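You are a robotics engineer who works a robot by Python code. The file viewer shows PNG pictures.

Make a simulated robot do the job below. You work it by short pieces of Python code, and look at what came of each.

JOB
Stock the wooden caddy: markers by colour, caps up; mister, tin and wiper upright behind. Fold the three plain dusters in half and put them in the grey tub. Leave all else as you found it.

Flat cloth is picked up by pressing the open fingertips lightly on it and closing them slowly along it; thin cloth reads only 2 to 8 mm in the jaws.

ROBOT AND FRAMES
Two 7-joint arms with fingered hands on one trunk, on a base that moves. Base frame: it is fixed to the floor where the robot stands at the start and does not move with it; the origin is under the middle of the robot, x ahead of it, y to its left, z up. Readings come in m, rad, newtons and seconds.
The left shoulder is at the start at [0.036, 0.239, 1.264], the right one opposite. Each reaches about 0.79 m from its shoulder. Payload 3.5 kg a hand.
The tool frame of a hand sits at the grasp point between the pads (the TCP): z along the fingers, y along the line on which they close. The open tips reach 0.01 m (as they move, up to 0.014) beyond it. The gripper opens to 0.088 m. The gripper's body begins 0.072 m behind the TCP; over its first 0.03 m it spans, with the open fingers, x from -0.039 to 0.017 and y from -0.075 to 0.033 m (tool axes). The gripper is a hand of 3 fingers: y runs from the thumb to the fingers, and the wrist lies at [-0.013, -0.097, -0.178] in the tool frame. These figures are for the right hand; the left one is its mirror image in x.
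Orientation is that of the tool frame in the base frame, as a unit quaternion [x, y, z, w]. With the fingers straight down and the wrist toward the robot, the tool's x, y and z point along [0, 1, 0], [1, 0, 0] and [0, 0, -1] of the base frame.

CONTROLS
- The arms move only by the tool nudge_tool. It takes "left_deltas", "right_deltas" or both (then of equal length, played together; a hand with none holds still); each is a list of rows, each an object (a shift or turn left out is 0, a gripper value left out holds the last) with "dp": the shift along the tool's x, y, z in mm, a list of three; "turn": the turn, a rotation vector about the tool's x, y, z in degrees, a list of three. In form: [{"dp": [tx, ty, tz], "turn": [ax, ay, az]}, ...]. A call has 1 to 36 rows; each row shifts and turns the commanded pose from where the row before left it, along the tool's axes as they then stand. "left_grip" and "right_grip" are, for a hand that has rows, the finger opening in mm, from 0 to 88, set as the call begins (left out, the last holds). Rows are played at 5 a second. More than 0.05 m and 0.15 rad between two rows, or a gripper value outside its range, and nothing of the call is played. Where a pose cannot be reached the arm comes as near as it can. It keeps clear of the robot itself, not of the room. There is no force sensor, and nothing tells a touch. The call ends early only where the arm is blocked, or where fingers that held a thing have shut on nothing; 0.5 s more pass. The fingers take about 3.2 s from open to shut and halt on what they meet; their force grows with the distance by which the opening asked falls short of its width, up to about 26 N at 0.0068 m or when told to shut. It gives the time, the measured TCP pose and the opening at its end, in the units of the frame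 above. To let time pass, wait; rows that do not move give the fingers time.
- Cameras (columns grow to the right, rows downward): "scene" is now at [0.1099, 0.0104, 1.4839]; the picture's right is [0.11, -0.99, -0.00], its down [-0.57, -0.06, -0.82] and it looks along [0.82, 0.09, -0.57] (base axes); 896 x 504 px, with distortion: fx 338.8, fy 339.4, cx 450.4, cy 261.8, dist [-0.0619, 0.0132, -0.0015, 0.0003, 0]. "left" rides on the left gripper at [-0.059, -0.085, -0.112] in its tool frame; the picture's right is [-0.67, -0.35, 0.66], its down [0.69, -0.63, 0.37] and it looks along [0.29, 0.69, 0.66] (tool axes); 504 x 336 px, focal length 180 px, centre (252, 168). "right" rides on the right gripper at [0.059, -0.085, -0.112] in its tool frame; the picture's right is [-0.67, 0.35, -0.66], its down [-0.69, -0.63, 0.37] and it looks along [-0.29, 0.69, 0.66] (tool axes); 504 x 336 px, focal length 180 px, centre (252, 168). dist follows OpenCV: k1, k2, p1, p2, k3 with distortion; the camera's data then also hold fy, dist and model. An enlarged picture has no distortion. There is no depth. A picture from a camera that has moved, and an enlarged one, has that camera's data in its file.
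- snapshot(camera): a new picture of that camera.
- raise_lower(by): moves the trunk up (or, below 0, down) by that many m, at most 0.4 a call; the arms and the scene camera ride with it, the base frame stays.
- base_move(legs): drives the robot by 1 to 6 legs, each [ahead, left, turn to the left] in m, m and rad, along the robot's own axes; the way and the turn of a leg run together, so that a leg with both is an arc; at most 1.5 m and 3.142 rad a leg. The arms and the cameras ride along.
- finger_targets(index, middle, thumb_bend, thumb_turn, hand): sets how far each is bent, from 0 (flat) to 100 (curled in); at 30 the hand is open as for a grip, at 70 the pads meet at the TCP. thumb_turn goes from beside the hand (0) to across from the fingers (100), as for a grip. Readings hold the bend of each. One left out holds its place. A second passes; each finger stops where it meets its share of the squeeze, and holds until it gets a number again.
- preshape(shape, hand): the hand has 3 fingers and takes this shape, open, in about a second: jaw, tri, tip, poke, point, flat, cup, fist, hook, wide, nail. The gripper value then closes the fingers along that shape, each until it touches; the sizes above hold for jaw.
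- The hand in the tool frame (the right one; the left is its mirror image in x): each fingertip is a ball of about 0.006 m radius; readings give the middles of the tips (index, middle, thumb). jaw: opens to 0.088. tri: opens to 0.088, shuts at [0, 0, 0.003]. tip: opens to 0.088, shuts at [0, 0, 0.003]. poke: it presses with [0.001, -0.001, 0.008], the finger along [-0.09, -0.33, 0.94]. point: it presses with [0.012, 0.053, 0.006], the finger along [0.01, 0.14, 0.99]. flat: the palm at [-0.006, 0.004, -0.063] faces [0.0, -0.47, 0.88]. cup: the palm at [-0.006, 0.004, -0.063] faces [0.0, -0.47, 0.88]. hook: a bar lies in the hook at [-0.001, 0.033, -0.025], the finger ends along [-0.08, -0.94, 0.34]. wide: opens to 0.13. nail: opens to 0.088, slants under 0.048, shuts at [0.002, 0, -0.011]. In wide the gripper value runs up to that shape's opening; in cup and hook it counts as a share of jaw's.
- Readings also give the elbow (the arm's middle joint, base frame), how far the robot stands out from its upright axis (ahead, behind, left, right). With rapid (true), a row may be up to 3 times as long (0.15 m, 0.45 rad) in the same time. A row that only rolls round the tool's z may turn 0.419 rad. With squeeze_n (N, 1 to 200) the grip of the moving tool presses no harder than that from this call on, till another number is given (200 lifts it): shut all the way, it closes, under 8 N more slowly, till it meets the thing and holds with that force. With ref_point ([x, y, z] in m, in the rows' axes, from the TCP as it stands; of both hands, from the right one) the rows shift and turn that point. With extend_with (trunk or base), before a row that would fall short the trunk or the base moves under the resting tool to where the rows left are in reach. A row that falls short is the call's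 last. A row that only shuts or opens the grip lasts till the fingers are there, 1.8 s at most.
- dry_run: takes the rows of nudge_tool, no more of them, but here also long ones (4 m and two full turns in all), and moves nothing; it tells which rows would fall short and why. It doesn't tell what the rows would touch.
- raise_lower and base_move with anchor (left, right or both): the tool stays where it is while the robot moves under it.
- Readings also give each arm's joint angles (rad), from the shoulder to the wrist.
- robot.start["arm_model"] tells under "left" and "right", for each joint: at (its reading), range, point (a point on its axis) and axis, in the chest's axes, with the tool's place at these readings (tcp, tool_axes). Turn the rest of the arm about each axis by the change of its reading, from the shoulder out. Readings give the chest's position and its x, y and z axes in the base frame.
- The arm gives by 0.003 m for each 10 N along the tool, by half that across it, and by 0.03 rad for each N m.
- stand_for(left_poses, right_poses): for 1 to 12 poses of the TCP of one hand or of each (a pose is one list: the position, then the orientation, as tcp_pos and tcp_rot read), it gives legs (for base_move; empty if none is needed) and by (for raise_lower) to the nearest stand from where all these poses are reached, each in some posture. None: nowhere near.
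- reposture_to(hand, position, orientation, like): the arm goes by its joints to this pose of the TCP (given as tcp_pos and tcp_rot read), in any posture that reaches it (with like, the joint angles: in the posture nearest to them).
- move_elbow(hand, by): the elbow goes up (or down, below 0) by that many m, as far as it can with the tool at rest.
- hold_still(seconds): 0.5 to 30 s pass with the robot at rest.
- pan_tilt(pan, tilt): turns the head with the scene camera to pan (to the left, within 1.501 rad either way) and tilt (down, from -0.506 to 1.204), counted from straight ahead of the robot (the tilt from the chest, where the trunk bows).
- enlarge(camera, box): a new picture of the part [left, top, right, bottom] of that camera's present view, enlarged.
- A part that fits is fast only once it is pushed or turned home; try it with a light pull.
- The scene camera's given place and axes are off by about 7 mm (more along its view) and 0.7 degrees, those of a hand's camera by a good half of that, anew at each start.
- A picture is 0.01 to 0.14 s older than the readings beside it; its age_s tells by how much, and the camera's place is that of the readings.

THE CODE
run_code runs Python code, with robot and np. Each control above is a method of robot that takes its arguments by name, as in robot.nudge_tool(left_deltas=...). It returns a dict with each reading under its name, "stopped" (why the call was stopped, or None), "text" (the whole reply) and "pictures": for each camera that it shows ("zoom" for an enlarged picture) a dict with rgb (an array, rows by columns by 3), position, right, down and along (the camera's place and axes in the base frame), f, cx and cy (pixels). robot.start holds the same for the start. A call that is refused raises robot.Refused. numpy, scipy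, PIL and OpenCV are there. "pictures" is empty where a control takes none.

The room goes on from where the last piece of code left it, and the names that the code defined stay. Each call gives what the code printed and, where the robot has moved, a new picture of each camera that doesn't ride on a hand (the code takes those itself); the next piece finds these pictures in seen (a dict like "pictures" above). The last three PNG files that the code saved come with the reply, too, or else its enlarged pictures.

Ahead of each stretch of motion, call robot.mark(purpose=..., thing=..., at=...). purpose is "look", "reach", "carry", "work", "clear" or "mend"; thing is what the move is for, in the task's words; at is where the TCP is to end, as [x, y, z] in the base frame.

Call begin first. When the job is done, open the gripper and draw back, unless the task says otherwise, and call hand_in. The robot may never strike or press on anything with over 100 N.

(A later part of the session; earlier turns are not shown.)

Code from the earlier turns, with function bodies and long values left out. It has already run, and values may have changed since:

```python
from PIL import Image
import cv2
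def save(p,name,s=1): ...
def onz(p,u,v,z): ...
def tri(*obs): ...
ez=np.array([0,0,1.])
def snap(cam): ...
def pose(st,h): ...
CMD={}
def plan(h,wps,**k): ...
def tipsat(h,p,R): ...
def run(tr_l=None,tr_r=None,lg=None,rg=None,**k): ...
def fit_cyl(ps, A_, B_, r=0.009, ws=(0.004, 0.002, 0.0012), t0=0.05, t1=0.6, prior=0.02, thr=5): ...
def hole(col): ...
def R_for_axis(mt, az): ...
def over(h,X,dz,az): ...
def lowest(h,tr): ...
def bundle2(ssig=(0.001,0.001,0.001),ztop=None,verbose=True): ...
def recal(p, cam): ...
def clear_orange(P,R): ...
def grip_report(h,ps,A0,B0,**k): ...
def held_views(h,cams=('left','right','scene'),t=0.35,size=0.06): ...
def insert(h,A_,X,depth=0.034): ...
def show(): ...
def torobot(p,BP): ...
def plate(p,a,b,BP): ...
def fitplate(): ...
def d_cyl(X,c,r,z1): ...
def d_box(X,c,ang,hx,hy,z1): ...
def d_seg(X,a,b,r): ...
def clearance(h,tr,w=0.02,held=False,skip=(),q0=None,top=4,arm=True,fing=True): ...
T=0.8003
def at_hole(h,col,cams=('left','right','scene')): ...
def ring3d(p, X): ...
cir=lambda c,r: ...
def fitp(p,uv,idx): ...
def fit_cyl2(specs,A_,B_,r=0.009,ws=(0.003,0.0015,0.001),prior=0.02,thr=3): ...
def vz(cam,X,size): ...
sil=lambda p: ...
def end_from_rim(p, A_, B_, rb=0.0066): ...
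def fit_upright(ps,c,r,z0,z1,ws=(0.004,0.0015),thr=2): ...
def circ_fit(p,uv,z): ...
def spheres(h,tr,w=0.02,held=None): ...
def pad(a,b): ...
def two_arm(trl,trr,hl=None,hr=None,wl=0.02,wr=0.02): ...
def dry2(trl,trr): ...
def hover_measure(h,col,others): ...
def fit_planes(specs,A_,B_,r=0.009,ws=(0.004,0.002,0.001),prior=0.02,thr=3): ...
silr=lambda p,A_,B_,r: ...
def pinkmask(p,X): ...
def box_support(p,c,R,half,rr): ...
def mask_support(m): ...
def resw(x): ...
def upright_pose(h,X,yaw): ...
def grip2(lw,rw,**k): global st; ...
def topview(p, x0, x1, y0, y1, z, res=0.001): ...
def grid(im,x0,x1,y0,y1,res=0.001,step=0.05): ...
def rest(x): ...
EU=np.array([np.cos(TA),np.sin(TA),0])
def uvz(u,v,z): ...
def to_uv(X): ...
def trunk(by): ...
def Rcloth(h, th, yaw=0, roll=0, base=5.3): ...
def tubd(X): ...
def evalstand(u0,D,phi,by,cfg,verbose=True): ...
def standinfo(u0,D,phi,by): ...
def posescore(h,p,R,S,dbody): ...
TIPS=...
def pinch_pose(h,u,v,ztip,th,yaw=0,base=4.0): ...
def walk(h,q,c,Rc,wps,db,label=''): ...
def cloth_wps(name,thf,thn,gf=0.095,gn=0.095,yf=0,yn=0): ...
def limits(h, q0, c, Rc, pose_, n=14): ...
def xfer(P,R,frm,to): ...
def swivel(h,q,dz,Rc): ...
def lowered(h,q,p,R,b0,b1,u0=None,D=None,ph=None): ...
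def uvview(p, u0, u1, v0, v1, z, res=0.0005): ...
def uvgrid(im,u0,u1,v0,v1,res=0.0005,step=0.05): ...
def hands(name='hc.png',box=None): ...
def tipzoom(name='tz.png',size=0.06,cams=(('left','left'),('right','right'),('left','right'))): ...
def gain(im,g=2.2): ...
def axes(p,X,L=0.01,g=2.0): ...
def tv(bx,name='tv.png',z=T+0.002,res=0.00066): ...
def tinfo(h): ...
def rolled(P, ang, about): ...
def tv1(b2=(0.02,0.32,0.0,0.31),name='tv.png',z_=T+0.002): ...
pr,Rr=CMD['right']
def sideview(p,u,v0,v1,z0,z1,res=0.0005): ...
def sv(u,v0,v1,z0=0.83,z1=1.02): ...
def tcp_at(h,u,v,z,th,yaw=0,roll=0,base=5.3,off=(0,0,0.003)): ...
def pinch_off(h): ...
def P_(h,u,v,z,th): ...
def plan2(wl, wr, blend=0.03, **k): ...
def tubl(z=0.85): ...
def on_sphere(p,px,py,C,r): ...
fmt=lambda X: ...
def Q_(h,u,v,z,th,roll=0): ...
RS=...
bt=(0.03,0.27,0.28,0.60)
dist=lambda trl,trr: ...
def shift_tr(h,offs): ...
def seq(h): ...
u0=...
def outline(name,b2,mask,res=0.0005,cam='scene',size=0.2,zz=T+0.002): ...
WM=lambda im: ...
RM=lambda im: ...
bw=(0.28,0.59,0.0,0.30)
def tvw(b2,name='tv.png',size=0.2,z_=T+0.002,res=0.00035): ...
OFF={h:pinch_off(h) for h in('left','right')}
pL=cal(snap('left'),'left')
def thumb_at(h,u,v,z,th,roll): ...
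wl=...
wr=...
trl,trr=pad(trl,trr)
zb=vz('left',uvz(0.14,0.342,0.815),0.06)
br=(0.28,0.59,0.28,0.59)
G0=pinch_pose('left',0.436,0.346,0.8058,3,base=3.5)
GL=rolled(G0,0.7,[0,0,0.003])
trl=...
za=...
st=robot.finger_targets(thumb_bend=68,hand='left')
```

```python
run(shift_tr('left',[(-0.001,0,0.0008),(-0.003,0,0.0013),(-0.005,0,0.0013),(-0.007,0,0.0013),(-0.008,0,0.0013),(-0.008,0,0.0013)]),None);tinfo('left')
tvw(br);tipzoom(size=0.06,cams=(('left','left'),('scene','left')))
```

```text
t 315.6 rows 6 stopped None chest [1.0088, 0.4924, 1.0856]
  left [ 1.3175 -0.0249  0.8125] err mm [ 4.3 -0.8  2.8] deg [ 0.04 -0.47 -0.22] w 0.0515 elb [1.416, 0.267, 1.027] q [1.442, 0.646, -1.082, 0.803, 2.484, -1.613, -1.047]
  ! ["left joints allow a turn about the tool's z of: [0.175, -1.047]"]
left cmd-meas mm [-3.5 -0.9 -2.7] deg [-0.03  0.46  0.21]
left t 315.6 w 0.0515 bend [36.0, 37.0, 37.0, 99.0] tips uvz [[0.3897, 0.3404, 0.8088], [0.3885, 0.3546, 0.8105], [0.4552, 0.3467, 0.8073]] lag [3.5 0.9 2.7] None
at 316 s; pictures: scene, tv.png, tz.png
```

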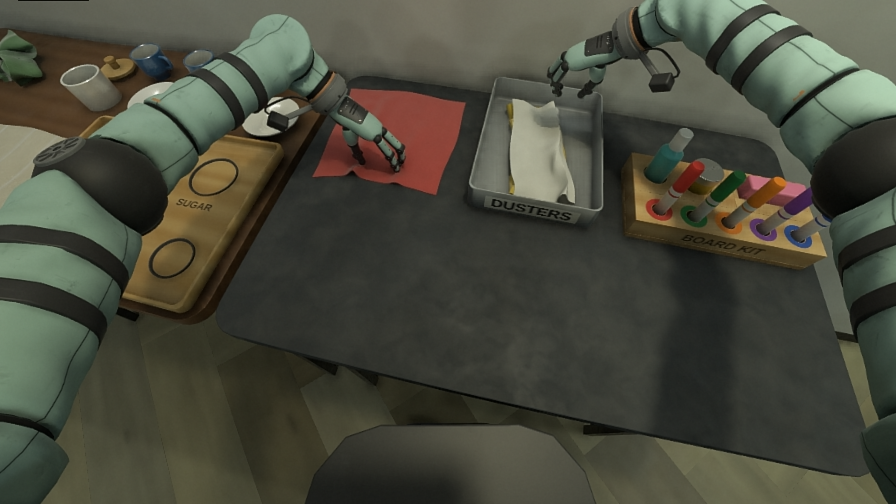

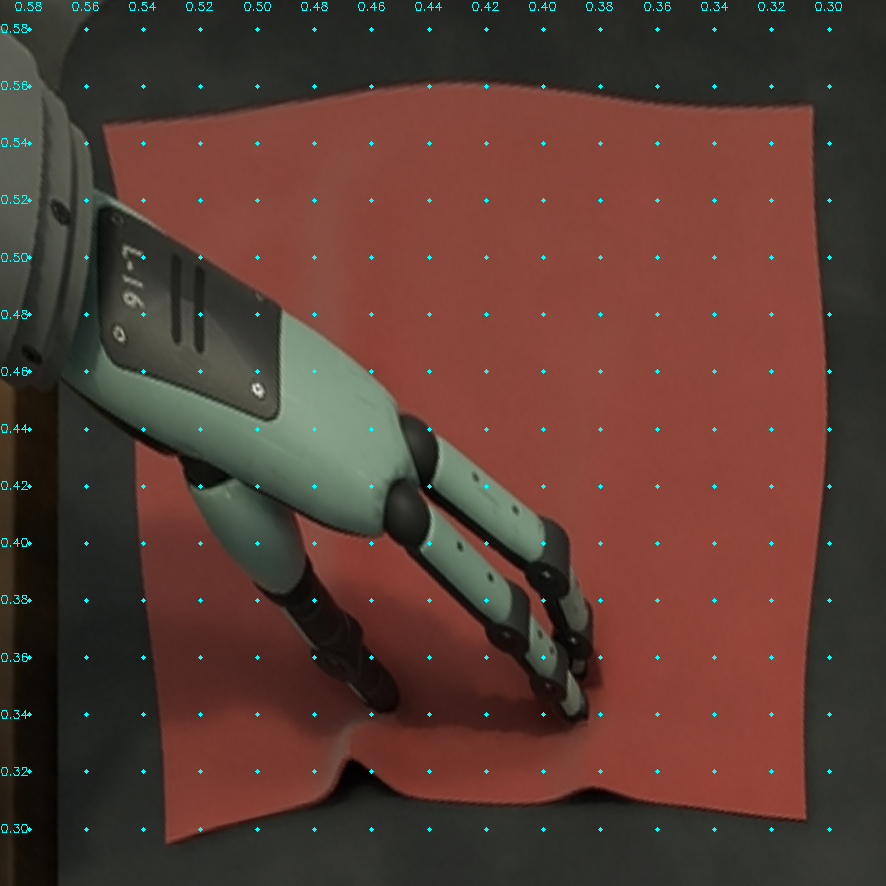

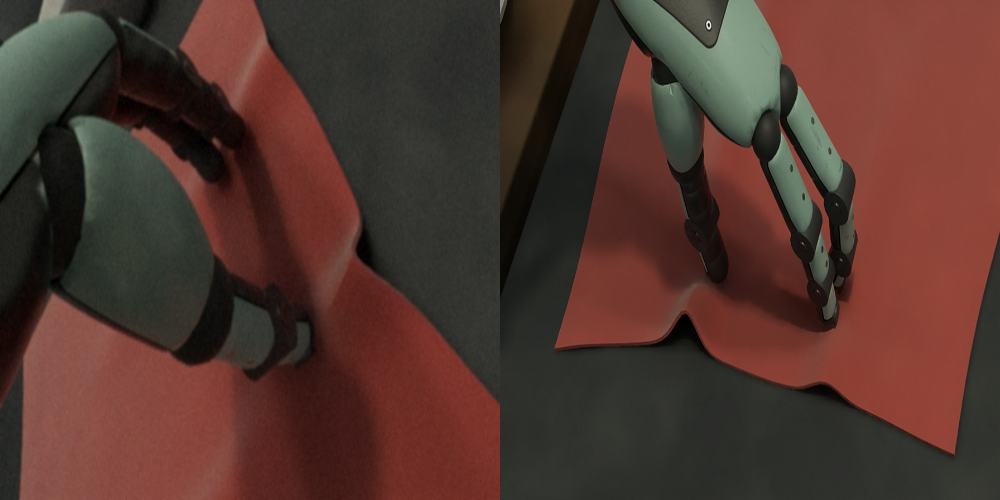

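```python
import inspect
print(tinfo('left'))
```

```text
left t 315.6 w 0.0515 bend [36.0, 37.0, 37.0, 99.0] tips uvz [[0.3897, 0.3404, 0.8088], [0.3885, 0.3546, 0.8105], [0.4552, 0.3467, 0.8073]] lag [3.5 0.9 2.7] None
None
at 316 s; pictures: none, as the robot has not moved
```

```python
tvw(br,'tv.png');tipzoom('tz.png',0.09,cams=(('left','left'),('scene','left'),('right','left')))
Image.fromarray(np.asarray(snap('scene')['rgb']).astype(np.uint8)).save('sc.png')
print(br, st['left_fingertips'], CMD['left'][0], fmt(CMD['left'][0]), np.round(np.c_[to_uv(CMD['left'][1].T)-to_uv(np.zeros((3,3))),CMD['left'][1][2]],3))
```

```text
(0.28, 0.59, 0.28, 0.59) [[-0.0053, 0.0428, 0.0037], [0.009, 0.0435, 0.0027], [-0.0014, -0.0229, 0.005]] [ 1.314  -0.0258  0.8098] [0.429 0.348 0.81 ] [[-0.03   0.998  0.052]
 [-0.999 -0.031  0.014]
 [-0.015  0.052 -0.999]]
at 316 s; pictures: tv.png, tz.png, sc.png
```

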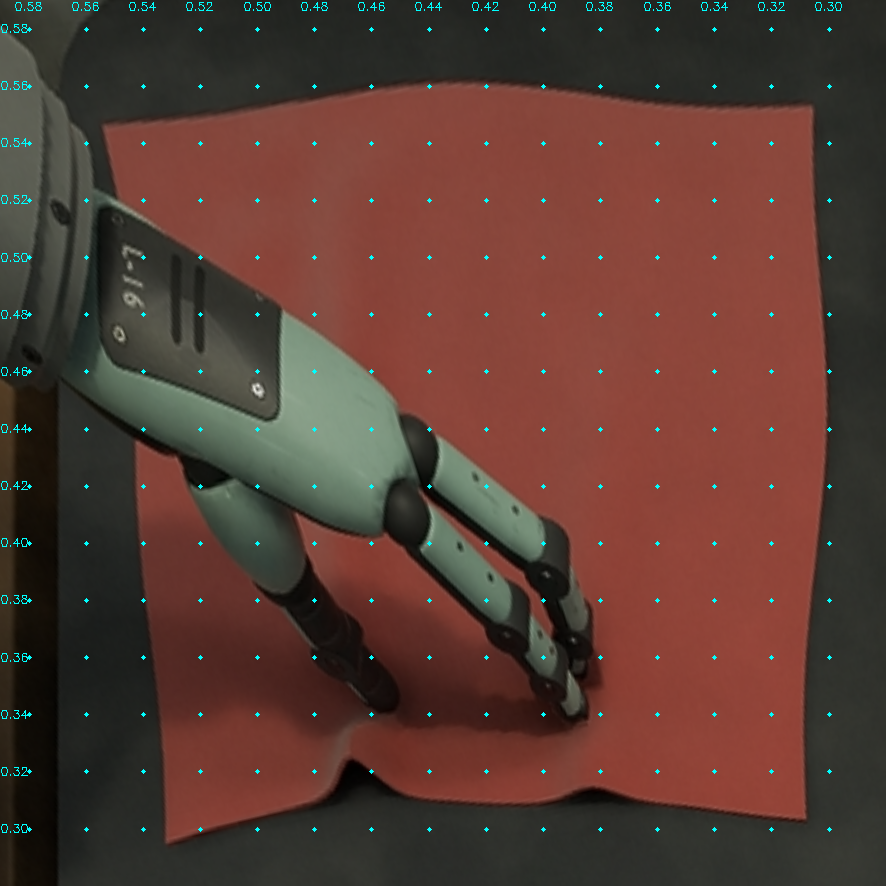

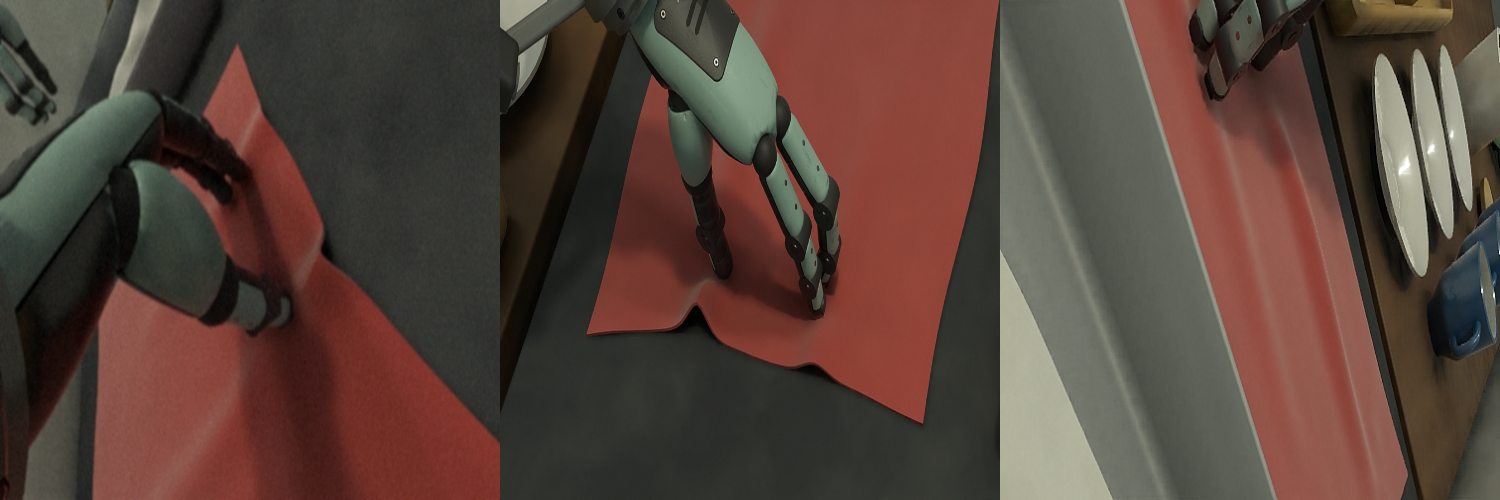

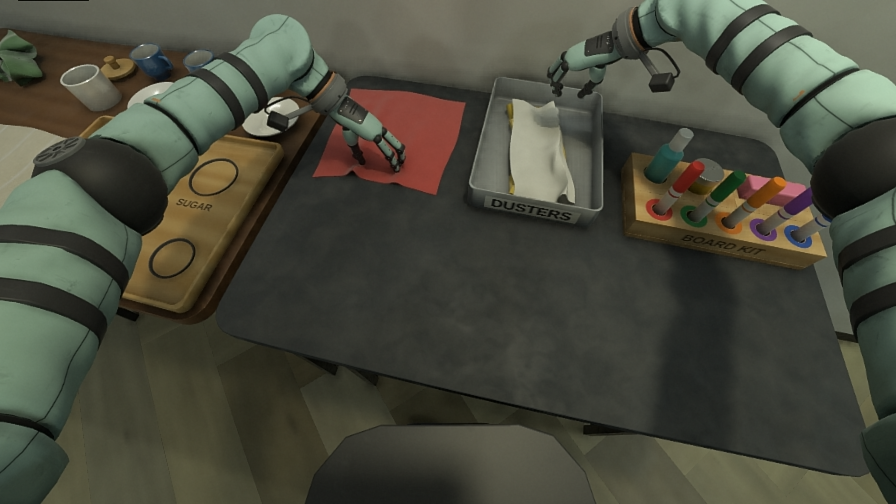

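```python
robot.mark(purpose='reach',thing='red duster',at=[float(x) for x in uvz(0.396,0.348,0.81)])
P0=CMD['left'];P1=rolled(P0,0.8,P0[0]);p1=P1[0]-EU*0.0125-ez*0.0003
tr=[P0]+[(P0[0]+(p1-P0[0])*s,P1[1]) for s in (0.15,0.36,0.58,0.8,1.0,1.0)]
print(np.c_[to_uv(tipsat('left',*tr[-1])),tipsat('left',*tr[-1])[:,2]].round(4))
st=run(tr,None,lg=45,squeeze_n=8);tinfo('left');print(st['left_fingertips'])
tvw(br,'tv.png');tipzoom('tz.png',0.07,cams=(('left','left'),('scene','left'),('right','left')))
```

```text
[[0.3623 0.3408 0.8053]
 [0.3611 0.355  0.807 ]
 [0.4278 0.3468 0.8042]]
t 317.4 rows 6 stopped None chest [1.0083, 0.4914, 1.0855]
  left [ 1.2911 -0.0272  0.8105] err mm [0.9 0.4 1.3] deg [-0.    0.02  0.09] w 0.0346 elb [1.413, 0.265, 1.025] q [1.44, 0.63, -1.093, 0.869, 2.438, -1.552, -0.997]
  ! ["left joints allow a turn about the tool's z of: [0.349, -1.047]"]
left t 317.4 w 0.0346 bend [59.0, 58.0, 53.0, 100.0] tips uvz [[0.3879, 0.3416, 0.8079], [0.3862, 0.356, 0.809], [0.4308, 0.3477, 0.8083]] lag [0.9 0.4 1.3] None
[[-0.0049, 0.018, 0.0024], [0.0096, 0.0193, 0.002], [0.0, -0.025, 0.0022]]
at 318 s; pictures: scene, tv.png, tz.png
```

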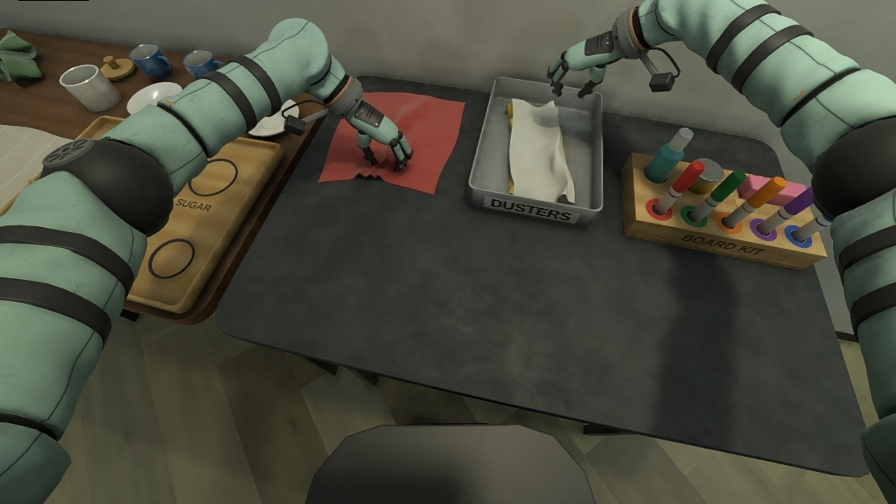

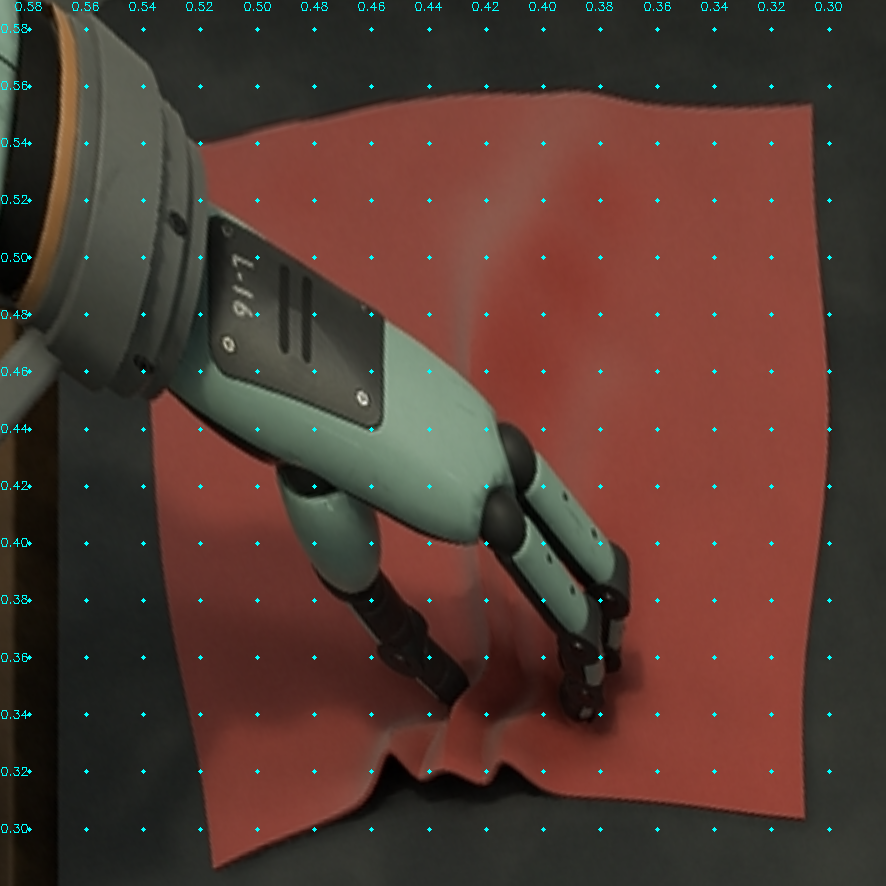

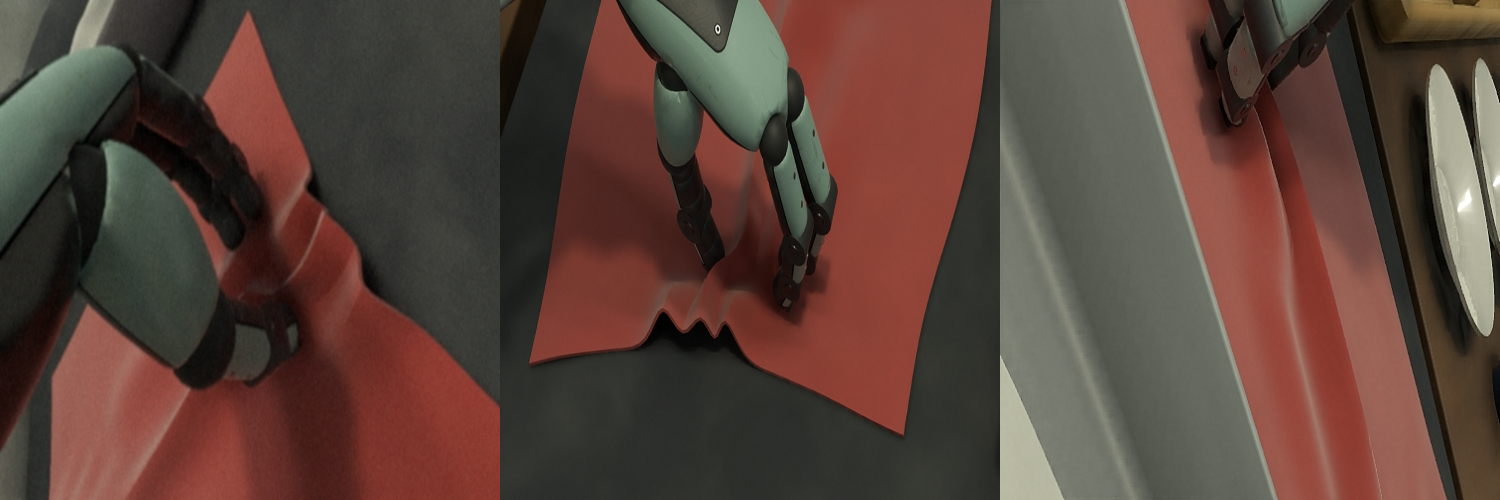

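```python
X=pose(st,'left')[0]
for cam,nm in(('left','a.png'),('scene','b.png')):
    z=vz(cam,X,0.05);Image.fromarray(cv2.resize(np.asarray(z['rgb']).astype(np.uint8),(900,900),interpolation=cv2.INTER_CUBIC)).save(nm)
print(fmt(CMD['left'][0]), np.round(np.c_[to_uv(CMD['left'][1].T)-to_uv(np.zeros((3,3))),CMD['left'][1][2]],3))
```

```text
[0.405 0.347 0.809] [[-0.03   0.998  0.052]
 [-1.    -0.03  -0.   ]
 [-0.001  0.052 -0.999]]
at 318 s; pictures: a.png, b.png
```

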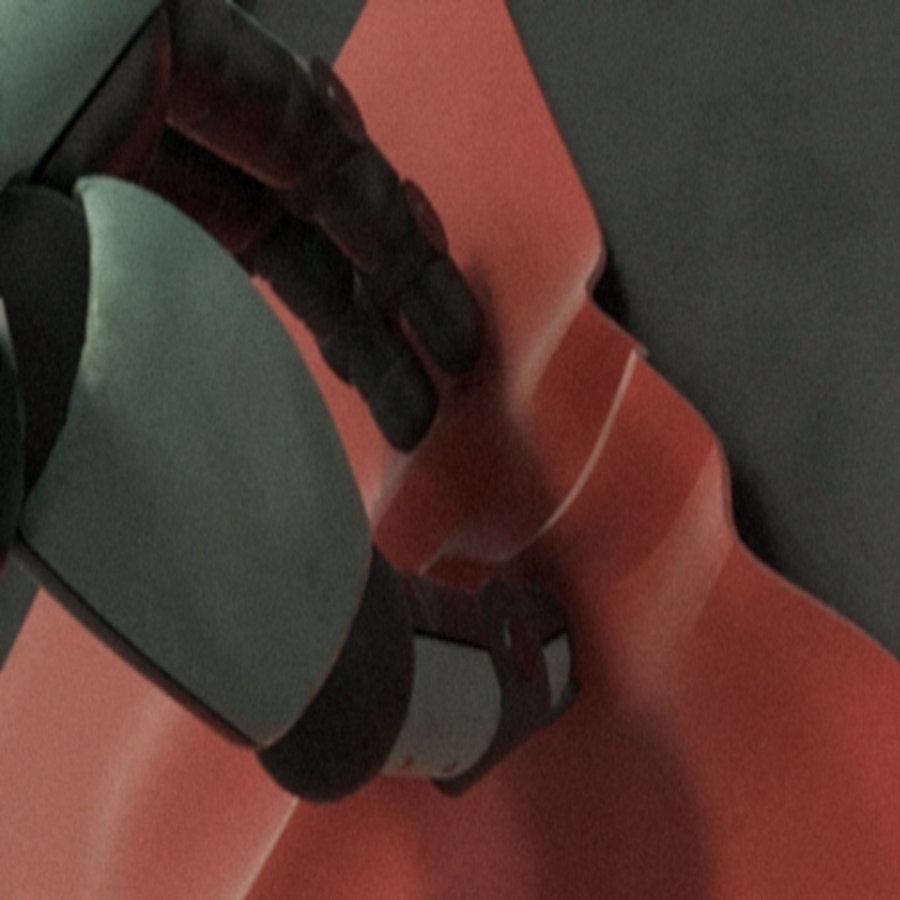

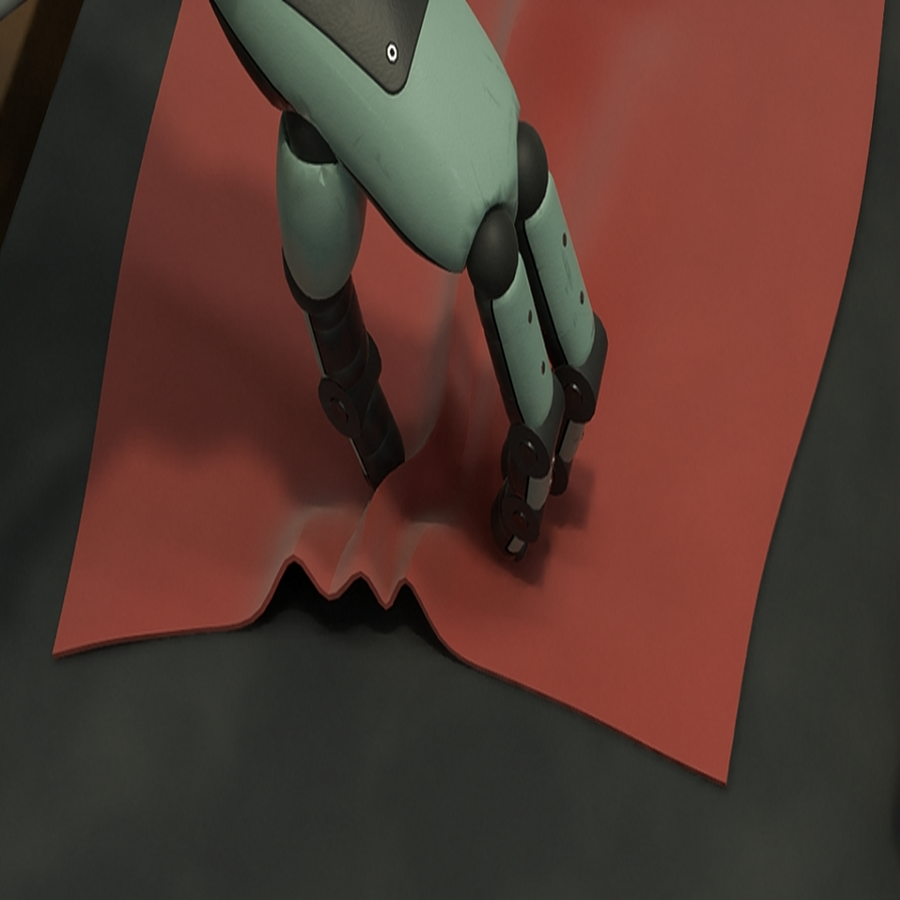

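```python
P0=CMD['left'];P1=rolled(P0,-0.8,[0,0.012,0.003]);p1=P1[0]-EU*0.003
tr=[P0]+[(P0[0]+(p1-P0[0])*s,P1[1]) for s in (0.3,0.6,0.85,1.0,1.0,1.0,1.0)]
st=run(tr,None,lg=0,squeeze_n=12);tinfo('left');print(st['left_fingertips'])
tvw(br,'tv.png');tipzoom('tz.png',0.06,cams=(('left','left'),('scene','left'),('right','left')))
```

```text
t 319.7 rows 7 stopped None chest [1.0079, 0.4919, 1.0856]
  left [ 1.288  -0.027   0.8113] err mm [0.7 0.9 2.2] deg [-0.05 -0.21  0.11] w 0.0035 elb [1.412, 0.265, 1.024] q [1.438, 0.628, -1.087, 0.871, 2.442, -1.55, -0.997]
  ! ["left joints allow a turn about the tool's z of: [0.349, -1.047]"]
left t 319.7 w 0.0035 bend [71.0, 71.0, 64.0, 100.0] tips uvz [[0.401, 0.3417, 0.8092], [0.4007, 0.3566, 0.8091], [0.4131, 0.3471, 0.8105]] lag [0.7 0.9 2.2] None
[[-0.0047, 0.0018, 0.0019], [0.0101, 0.0017, 0.0028], [0.0004, -0.0104, 0.0007]]
at 320 s; pictures: scene, tv.png, tz.png
```

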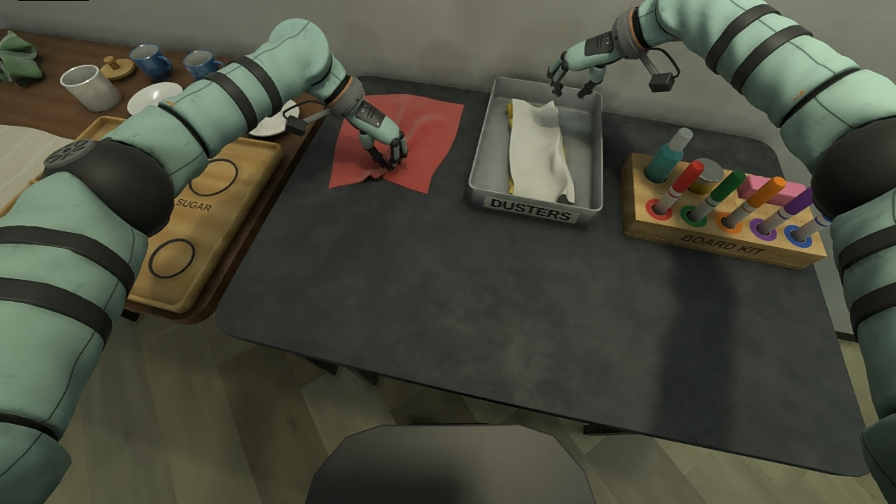

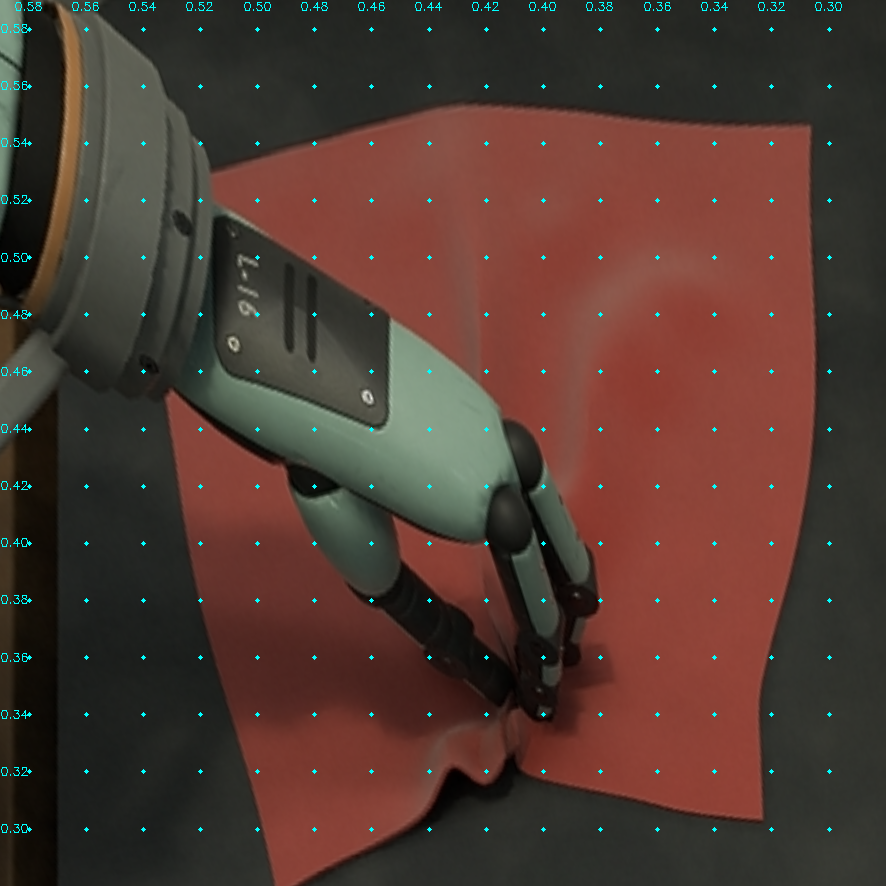

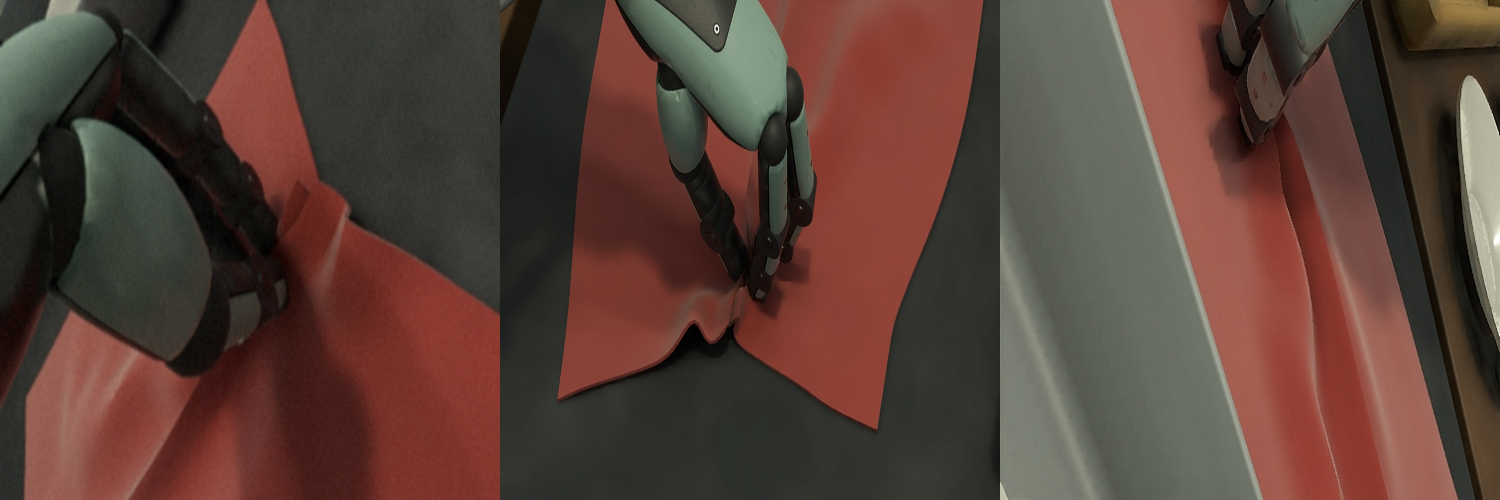

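```python
print(bw,RS,OFF,TIPS)
print(fmt(CMD['right'][0]),st['right_width'],st['right_fingertips'])
```

```text
(0.28, 0.59, 0.0, 0.3) -1 {'left': array([ 0.0031, -0.0051,  0.0035]), 'right': array([-0.001 , -0.0018,  0.0025])} {'right': array([[ 0.005 ,  0.031 ,  0.0032],
       [-0.0095,  0.031 ,  0.0035],
       [ 0.    , -0.032 ,  0.0018]]), 'left': array([[-0.005 ,  0.031 ,  0.0032],
       [ 0.0095,  0.031 ,  0.0033],
       [ 0.    , -0.032 ,  0.0018]])}
[0.116 0.511 0.89 ] 0.0243 [[0.0054, 0.0191, 0.0035], [-0.009, 0.0185, 0.0029], [-0.0001, -0.0198, 0.0028]]
at 320 s; pictures: none, as the robot has not moved
```

```python
OFF={h:pinch_off(h) for h in('left','right')}
pL,RL=CMD['left'];u0,v0=to_uv(pL)
wl=[(uvz(u0+0.001,v0-0.03,0.826),RL,0.015),(uvz(0.415,0.105,0.826),RL)]
trl=plan('left',wl,v=0.03,v0=0.008,v1=0.008,acc=0.008)
Rr=Rcloth('right',5,0,0,5.3)
wr=[(uvz(0.16,0.49,0.915),CMD['right'][1]),(uvz(0.385,0.335,0.90),Rr)]
trr=plan('right',wr,v=0.035,n=len(trl)-1-2);trr=[trr[0]]*2+trr
print(len(trl),len(trr),dry2(trl,trr));clearance('left',trl,0.0);clearance('right',trr,0.06);two_arm(trl,trr,wl=0.0,wr=0.06)
```

```text
Traceback (most recent call last):
  File "code201", line 2, in <module>
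    pL,RL=CMD['left'];u0,v0=to_uv(pL)
                      ^^^^^
ValueError: not enough values to unpack (expected 2, got 1)
at 320 s; pictures: none, as the robot has not moved
```

```python
pL,RL=CMD['left'];u0,v0=to_uv(pL)[0]
wl=[(uvz(u0+0.001,v0-0.03,0.826),RL,0.015),(uvz(0.415,0.105,0.826),RL)]
trl=plan('left',wl,v=0.03,v0=0.008,v1=0.008,acc=0.008)
Rr=Rcloth('right',5,0,0,5.3)
wr=[(uvz(0.16,0.49,0.915),CMD['right'][1]),(uvz(0.385,0.335,0.90),Rr)]
trr=plan('right',wr,v=0.035,n=len(trl)-1-2);trr=[trr[0]]*2+trr
print(len(trl),len(trr),dry2(trl,trr));clearance('left',trl,0.0);clearance('right',trr,0.06);two_arm(trl,trr,wl=0.0,wr=0.06)
print(np.round([np.linalg.norm(b[0]-a[0]) for a,b in zip(trr,trr[1:])],3))
```

```text
13 13 True
left rows 12 ikerr 0.000 marg 0.37 [('table', 0, 'itip', 0), ('tray', 90, 'cam', 0), ('tub', 103, 'mPIP', 0), ('wall', 191, 'wrist', 0)]
right rows 12 ikerr 0.000 marg 0.67 [('tub', 43, 'ttip', 0), ('mister', 57, 'cam', 0), ('m_red', 71, 'fore', 2), ('m_green', 74, 'fore', 0)]
arm-arm mm 166 row 12 of 12
[0.    0.    0.018 0.035 0.041 0.041 0.041 0.041 0.041 0.032 0.022 0.012]
at 320 s; pictures: scene
```

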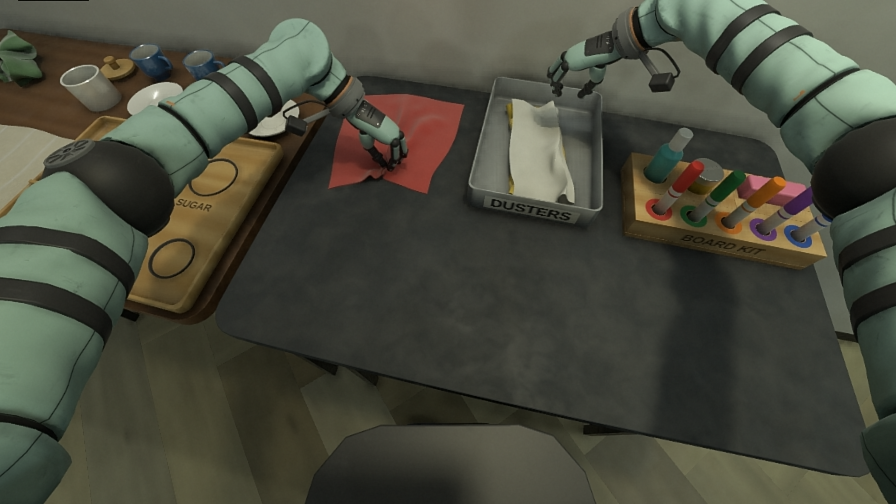

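```python
robot.mark(purpose='carry',thing='red duster',at=[float(x) for x in trl[-1][0]])
st=run(trl,trr,rg=88,squeeze_n=12);tinfo('left');tinfo('right')
br2=(0.27,0.58,0.02,0.33)
tvw(br2,'tv.png');tipzoom('tz.png',0.1,cams=(('left','left'),('scene','left'),('right','left')))
```

```text
t 323.2 rows 12 stopped None chest [1.0096, 0.4926, 1.0857]
  left [1.2775 0.2146 0.8261] err mm [-0.4  0.1  0.1] deg [ 0.34  0.03 -0.22] w 0.0 elb [1.544, 0.446, 1.06] q [1.096, 1.349, -1.065, 2.152, 2.194, -1.093, -0.702]
  right [ 1.2693 -0.0177  0.9004] err mm [ 0.  -0.4  0.4] deg [-0.11 -0.02 -0.11] w 0.0822 elb [0.899, 0.077, 1.087] q [1.724, 0.449, -1.271, 1.11, 1.991, -1.077, -0.124]
  ! ["left joints allow a turn about the tool's z of: [3.84, -1.047]", "right joints allow a turn about the tool's z of: [1.92, -0.524]"]
left t 323.2 w 0.0 bend [71.0, 72.0, 65.0, 100.0] tips uvz [[0.414, 0.1027, 0.823], [0.4154, 0.1147, 0.8232], [0.4261, 0.1068, 0.8237]] lag [-0.4  0.1  0.1] None
right t 323.2 w 0.0822 bend [31.0, 31.0, 34.0, 97.0] tips uvz [[0.4325, 0.3313, 0.897], [0.4339, 0.3443, 0.8979], [0.3343, 0.3351, 0.899]] lag [ 0.  -0.4  0.4] None
at 323 s; pictures: scene, tv.png, tz.png
```

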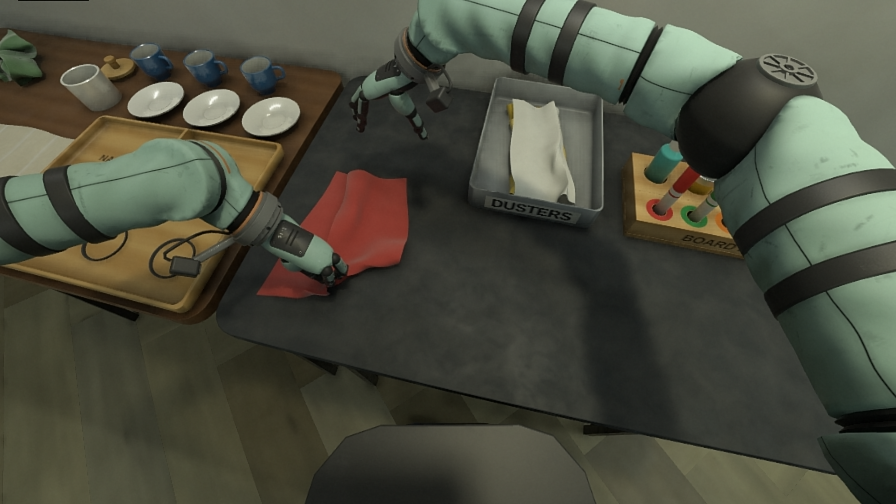

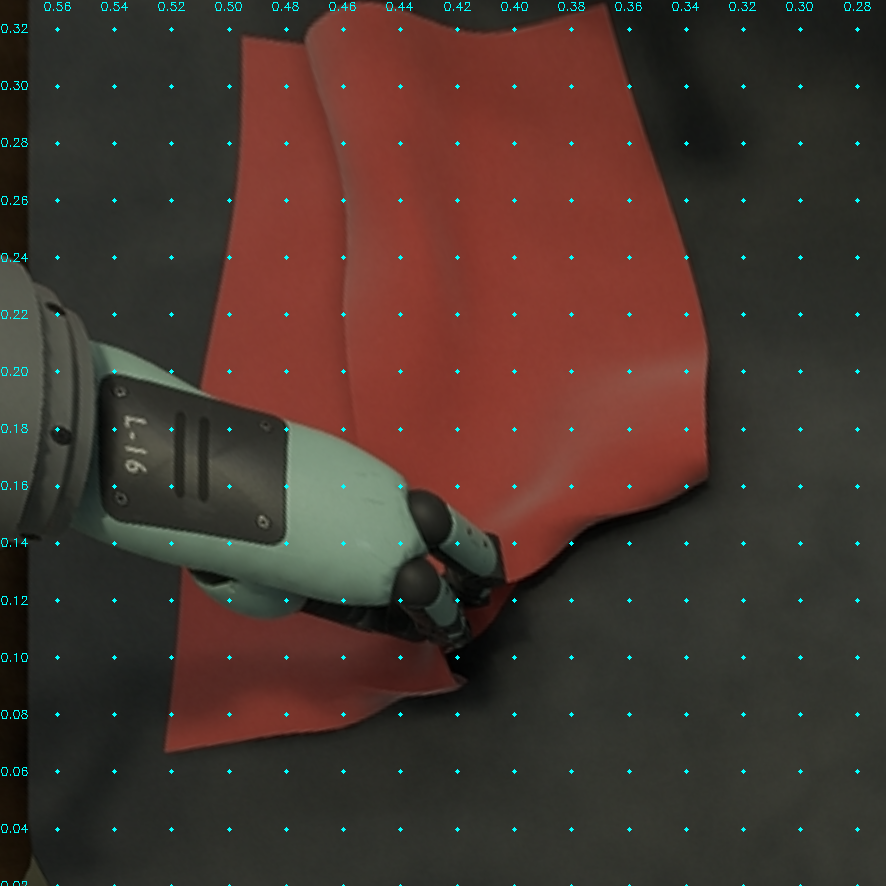

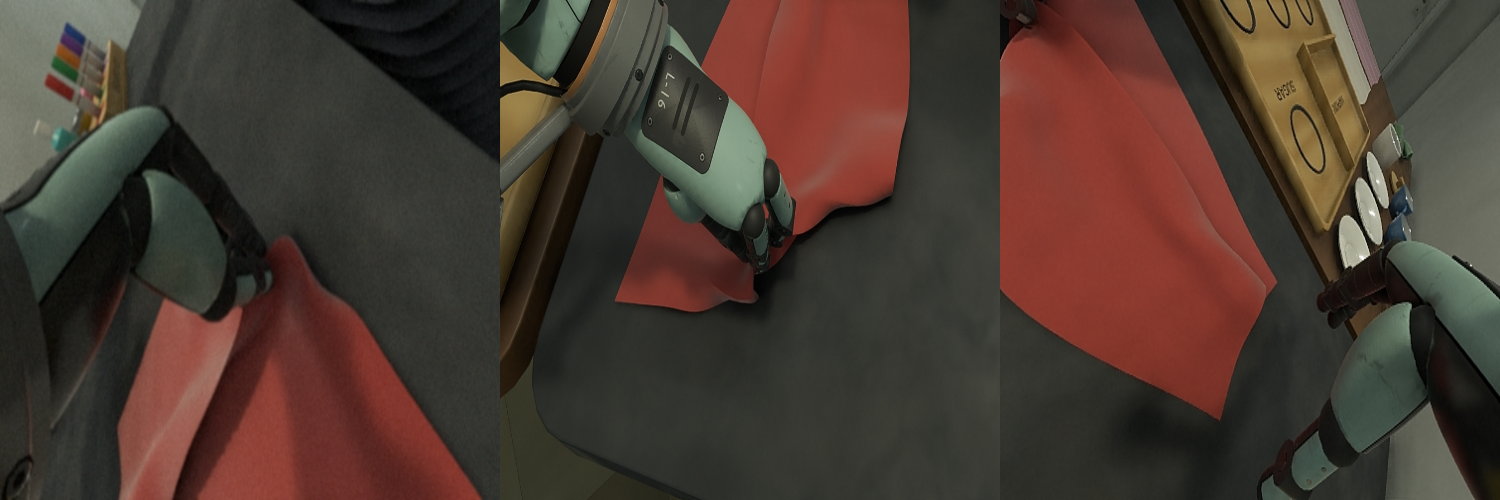

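```python
br2=(0.29,0.56,0.04,0.36)
tvw(br2,'tv.png')
z=vz('right',uvz(0.43,0.29,0.81),0.1);Image.fromarray(cv2.resize(np.asarray(z['rgb']).astype(np.uint8),(900,900),interpolation=cv2.INTER_CUBIC)).save('a.png')
z2=vz('scene',uvz(0.43,0.29,0.81),0.09);Image.fromarray(cv2.resize(np.asarray(z2['rgb']).astype(np.uint8),(900,900),interpolation=cv2.INTER_CUBIC)).save('b.png')
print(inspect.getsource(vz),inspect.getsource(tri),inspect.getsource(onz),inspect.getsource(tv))
```

```text
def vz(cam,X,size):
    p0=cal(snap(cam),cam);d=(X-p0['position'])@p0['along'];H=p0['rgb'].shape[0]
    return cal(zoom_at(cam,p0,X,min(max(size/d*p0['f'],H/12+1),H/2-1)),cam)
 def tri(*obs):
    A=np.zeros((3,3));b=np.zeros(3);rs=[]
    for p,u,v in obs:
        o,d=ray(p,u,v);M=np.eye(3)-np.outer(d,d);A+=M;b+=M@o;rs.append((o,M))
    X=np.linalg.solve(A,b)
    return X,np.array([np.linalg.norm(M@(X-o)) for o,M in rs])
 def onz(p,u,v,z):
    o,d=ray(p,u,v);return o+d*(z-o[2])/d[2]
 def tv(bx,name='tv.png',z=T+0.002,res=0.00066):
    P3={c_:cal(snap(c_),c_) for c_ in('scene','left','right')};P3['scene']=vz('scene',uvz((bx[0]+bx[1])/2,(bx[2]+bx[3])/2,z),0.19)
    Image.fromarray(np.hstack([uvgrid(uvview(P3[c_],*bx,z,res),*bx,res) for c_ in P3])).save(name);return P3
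at 323 s; pictures: tv.png, a.png, b.png
```

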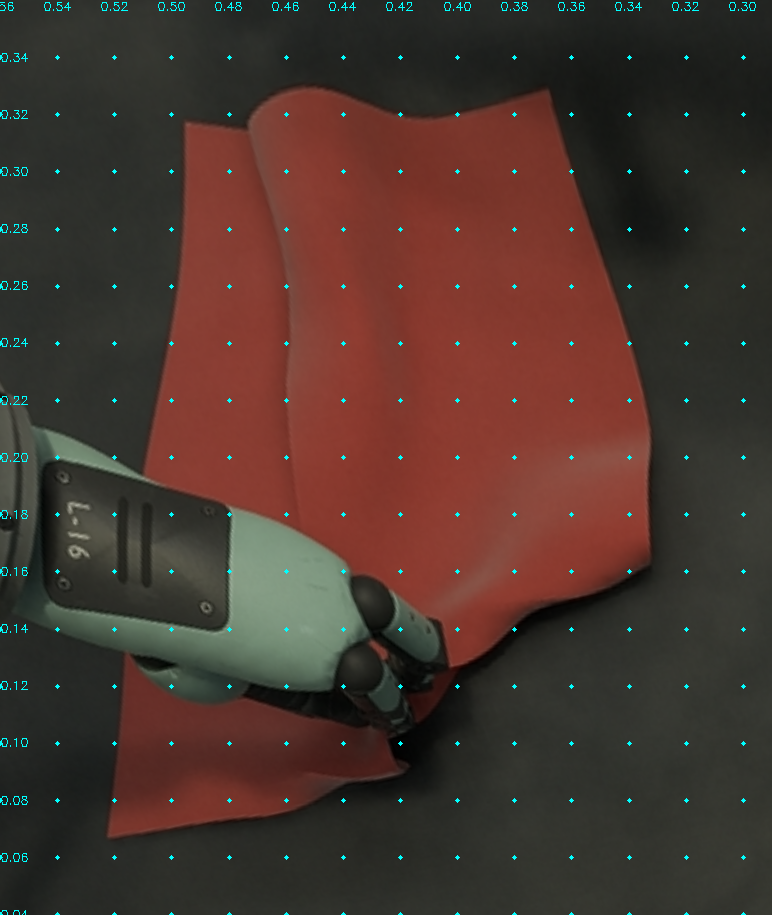

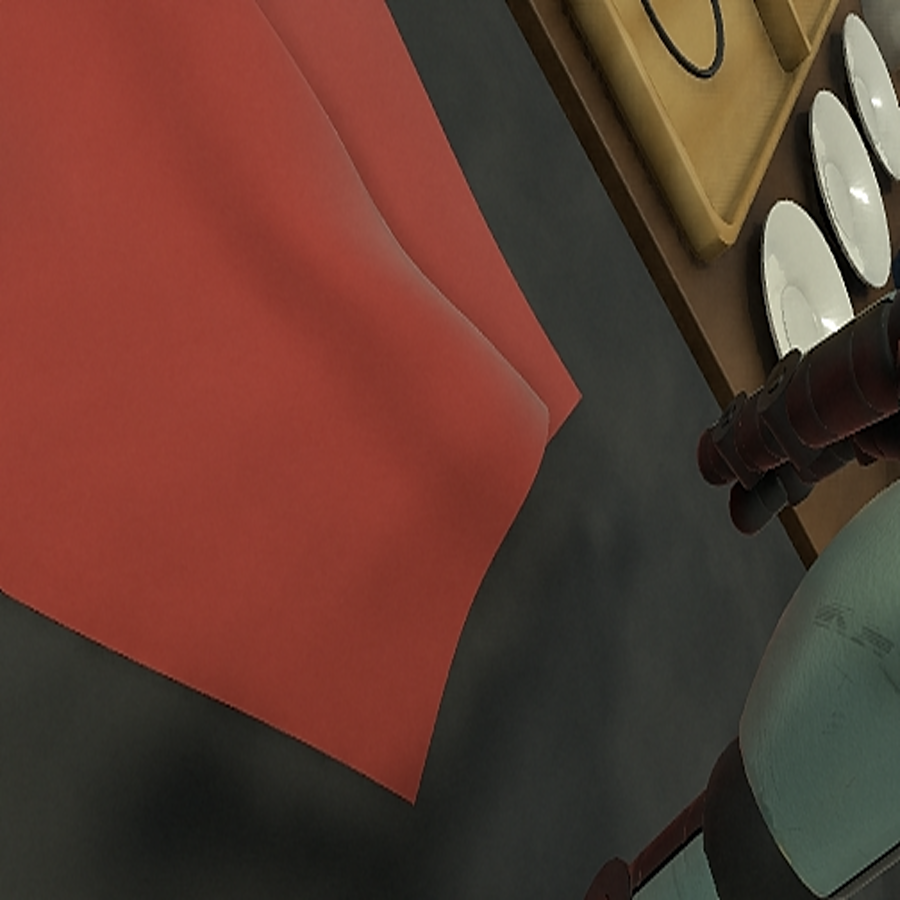

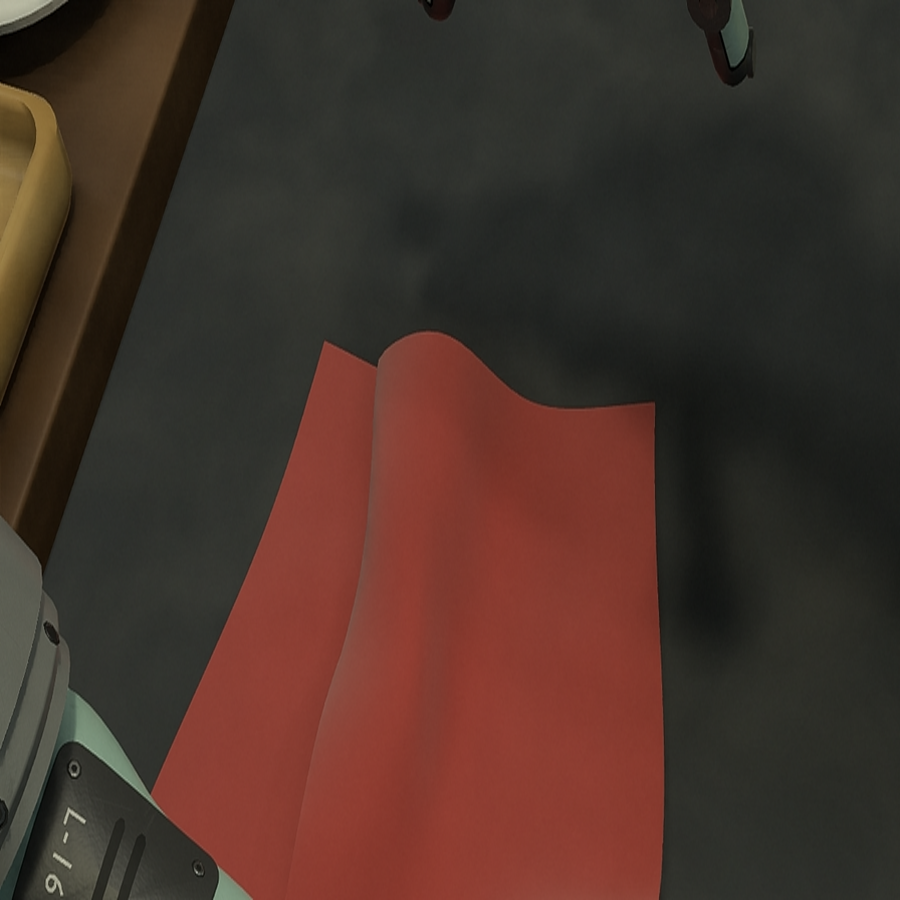

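```python
def px(zz,x,y): H,W=zz['rgb'].shape[:2];return (zz,(x+.5)*W/900-.5,(y+.5)*H/900-.5)
def densepl(P,n=20):
    P=np.array(P,float);return np.vstack([np.linspace(a,b,n,endpoint=False) for a,b in zip(P[:-1],P[1:])]+[P[-1:]])
A=[(655,403),(610,405),(560,408),(520,397),(480,362),(450,337),(425,331),(400,338),(378,360)]
B=densepl([(415,803),(435,720),(455,650),(480,585),(515,515),(540,465),(549,430),(547,405),(520,380)])
Xs=[]
for a in A:
    r=[tri(px(z2,*a),px(z,*b)) for b in B];j=int(np.argmin([x[1].sum() for x in r]));Xs.append(r[j][0]);print(a,B[j].round(),fmt(r[j][0]),(r[j][1]*1000).round(1))
print(np.cumsum(np.linalg.norm(np.diff(Xs,axis=0),axis=1)).round(3))
for a,b in(((655,403),(415,803)),((325,341),(582,397))):
    X,e=tri(px(z2,*a),px(z,*b));print(fmt(X),e.round(4),fmt(onz(*px(z2,*a),T+0.003)),fmt(onz(*px(z,*b),T+0.003)))
print(fmt(z['position']),fmt(z2['position']))
```

```text
(655, 403) [415. 803.] [0.369 0.332 0.798] [0.1 0.1]
(610, 405) [435. 720.] [0.385 0.326 0.801] [0.2 0.2]
(560, 408) [458. 644.] [0.403 0.321 0.8  ] [0. 0.]
(520, 397) [480. 585.] [0.417 0.318 0.803] [0. 0.]
(480, 362) [510. 526.] [0.429 0.315 0.814] [0. 0.]
(450, 337) [531. 482.] [0.439 0.312 0.822] [0. 0.]
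(425, 331) [521. 381.] [0.434 0.291 0.847] [0. 0.]
(400, 338) [549. 428.] [0.457 0.309 0.82 ] [0. 0.]
(378, 360) [547. 408.] [0.466 0.307 0.814] [0. 0.]
[0.017 0.036 0.051 0.068 0.08  0.113 0.153 0.164]
[0.369 0.332 0.798] [0.0001 0.0001] [0.367 0.328 0.803] [0.368 0.33  0.803]
[0.496 0.319 0.8  ] [0. 0.] [0.494 0.316 0.803] [0.493 0.318 0.803]
[0.301 0.268 1.001] [ 0.21  -0.056  1.256]
at 323 s; pictures: none, as the robot has not moved
```

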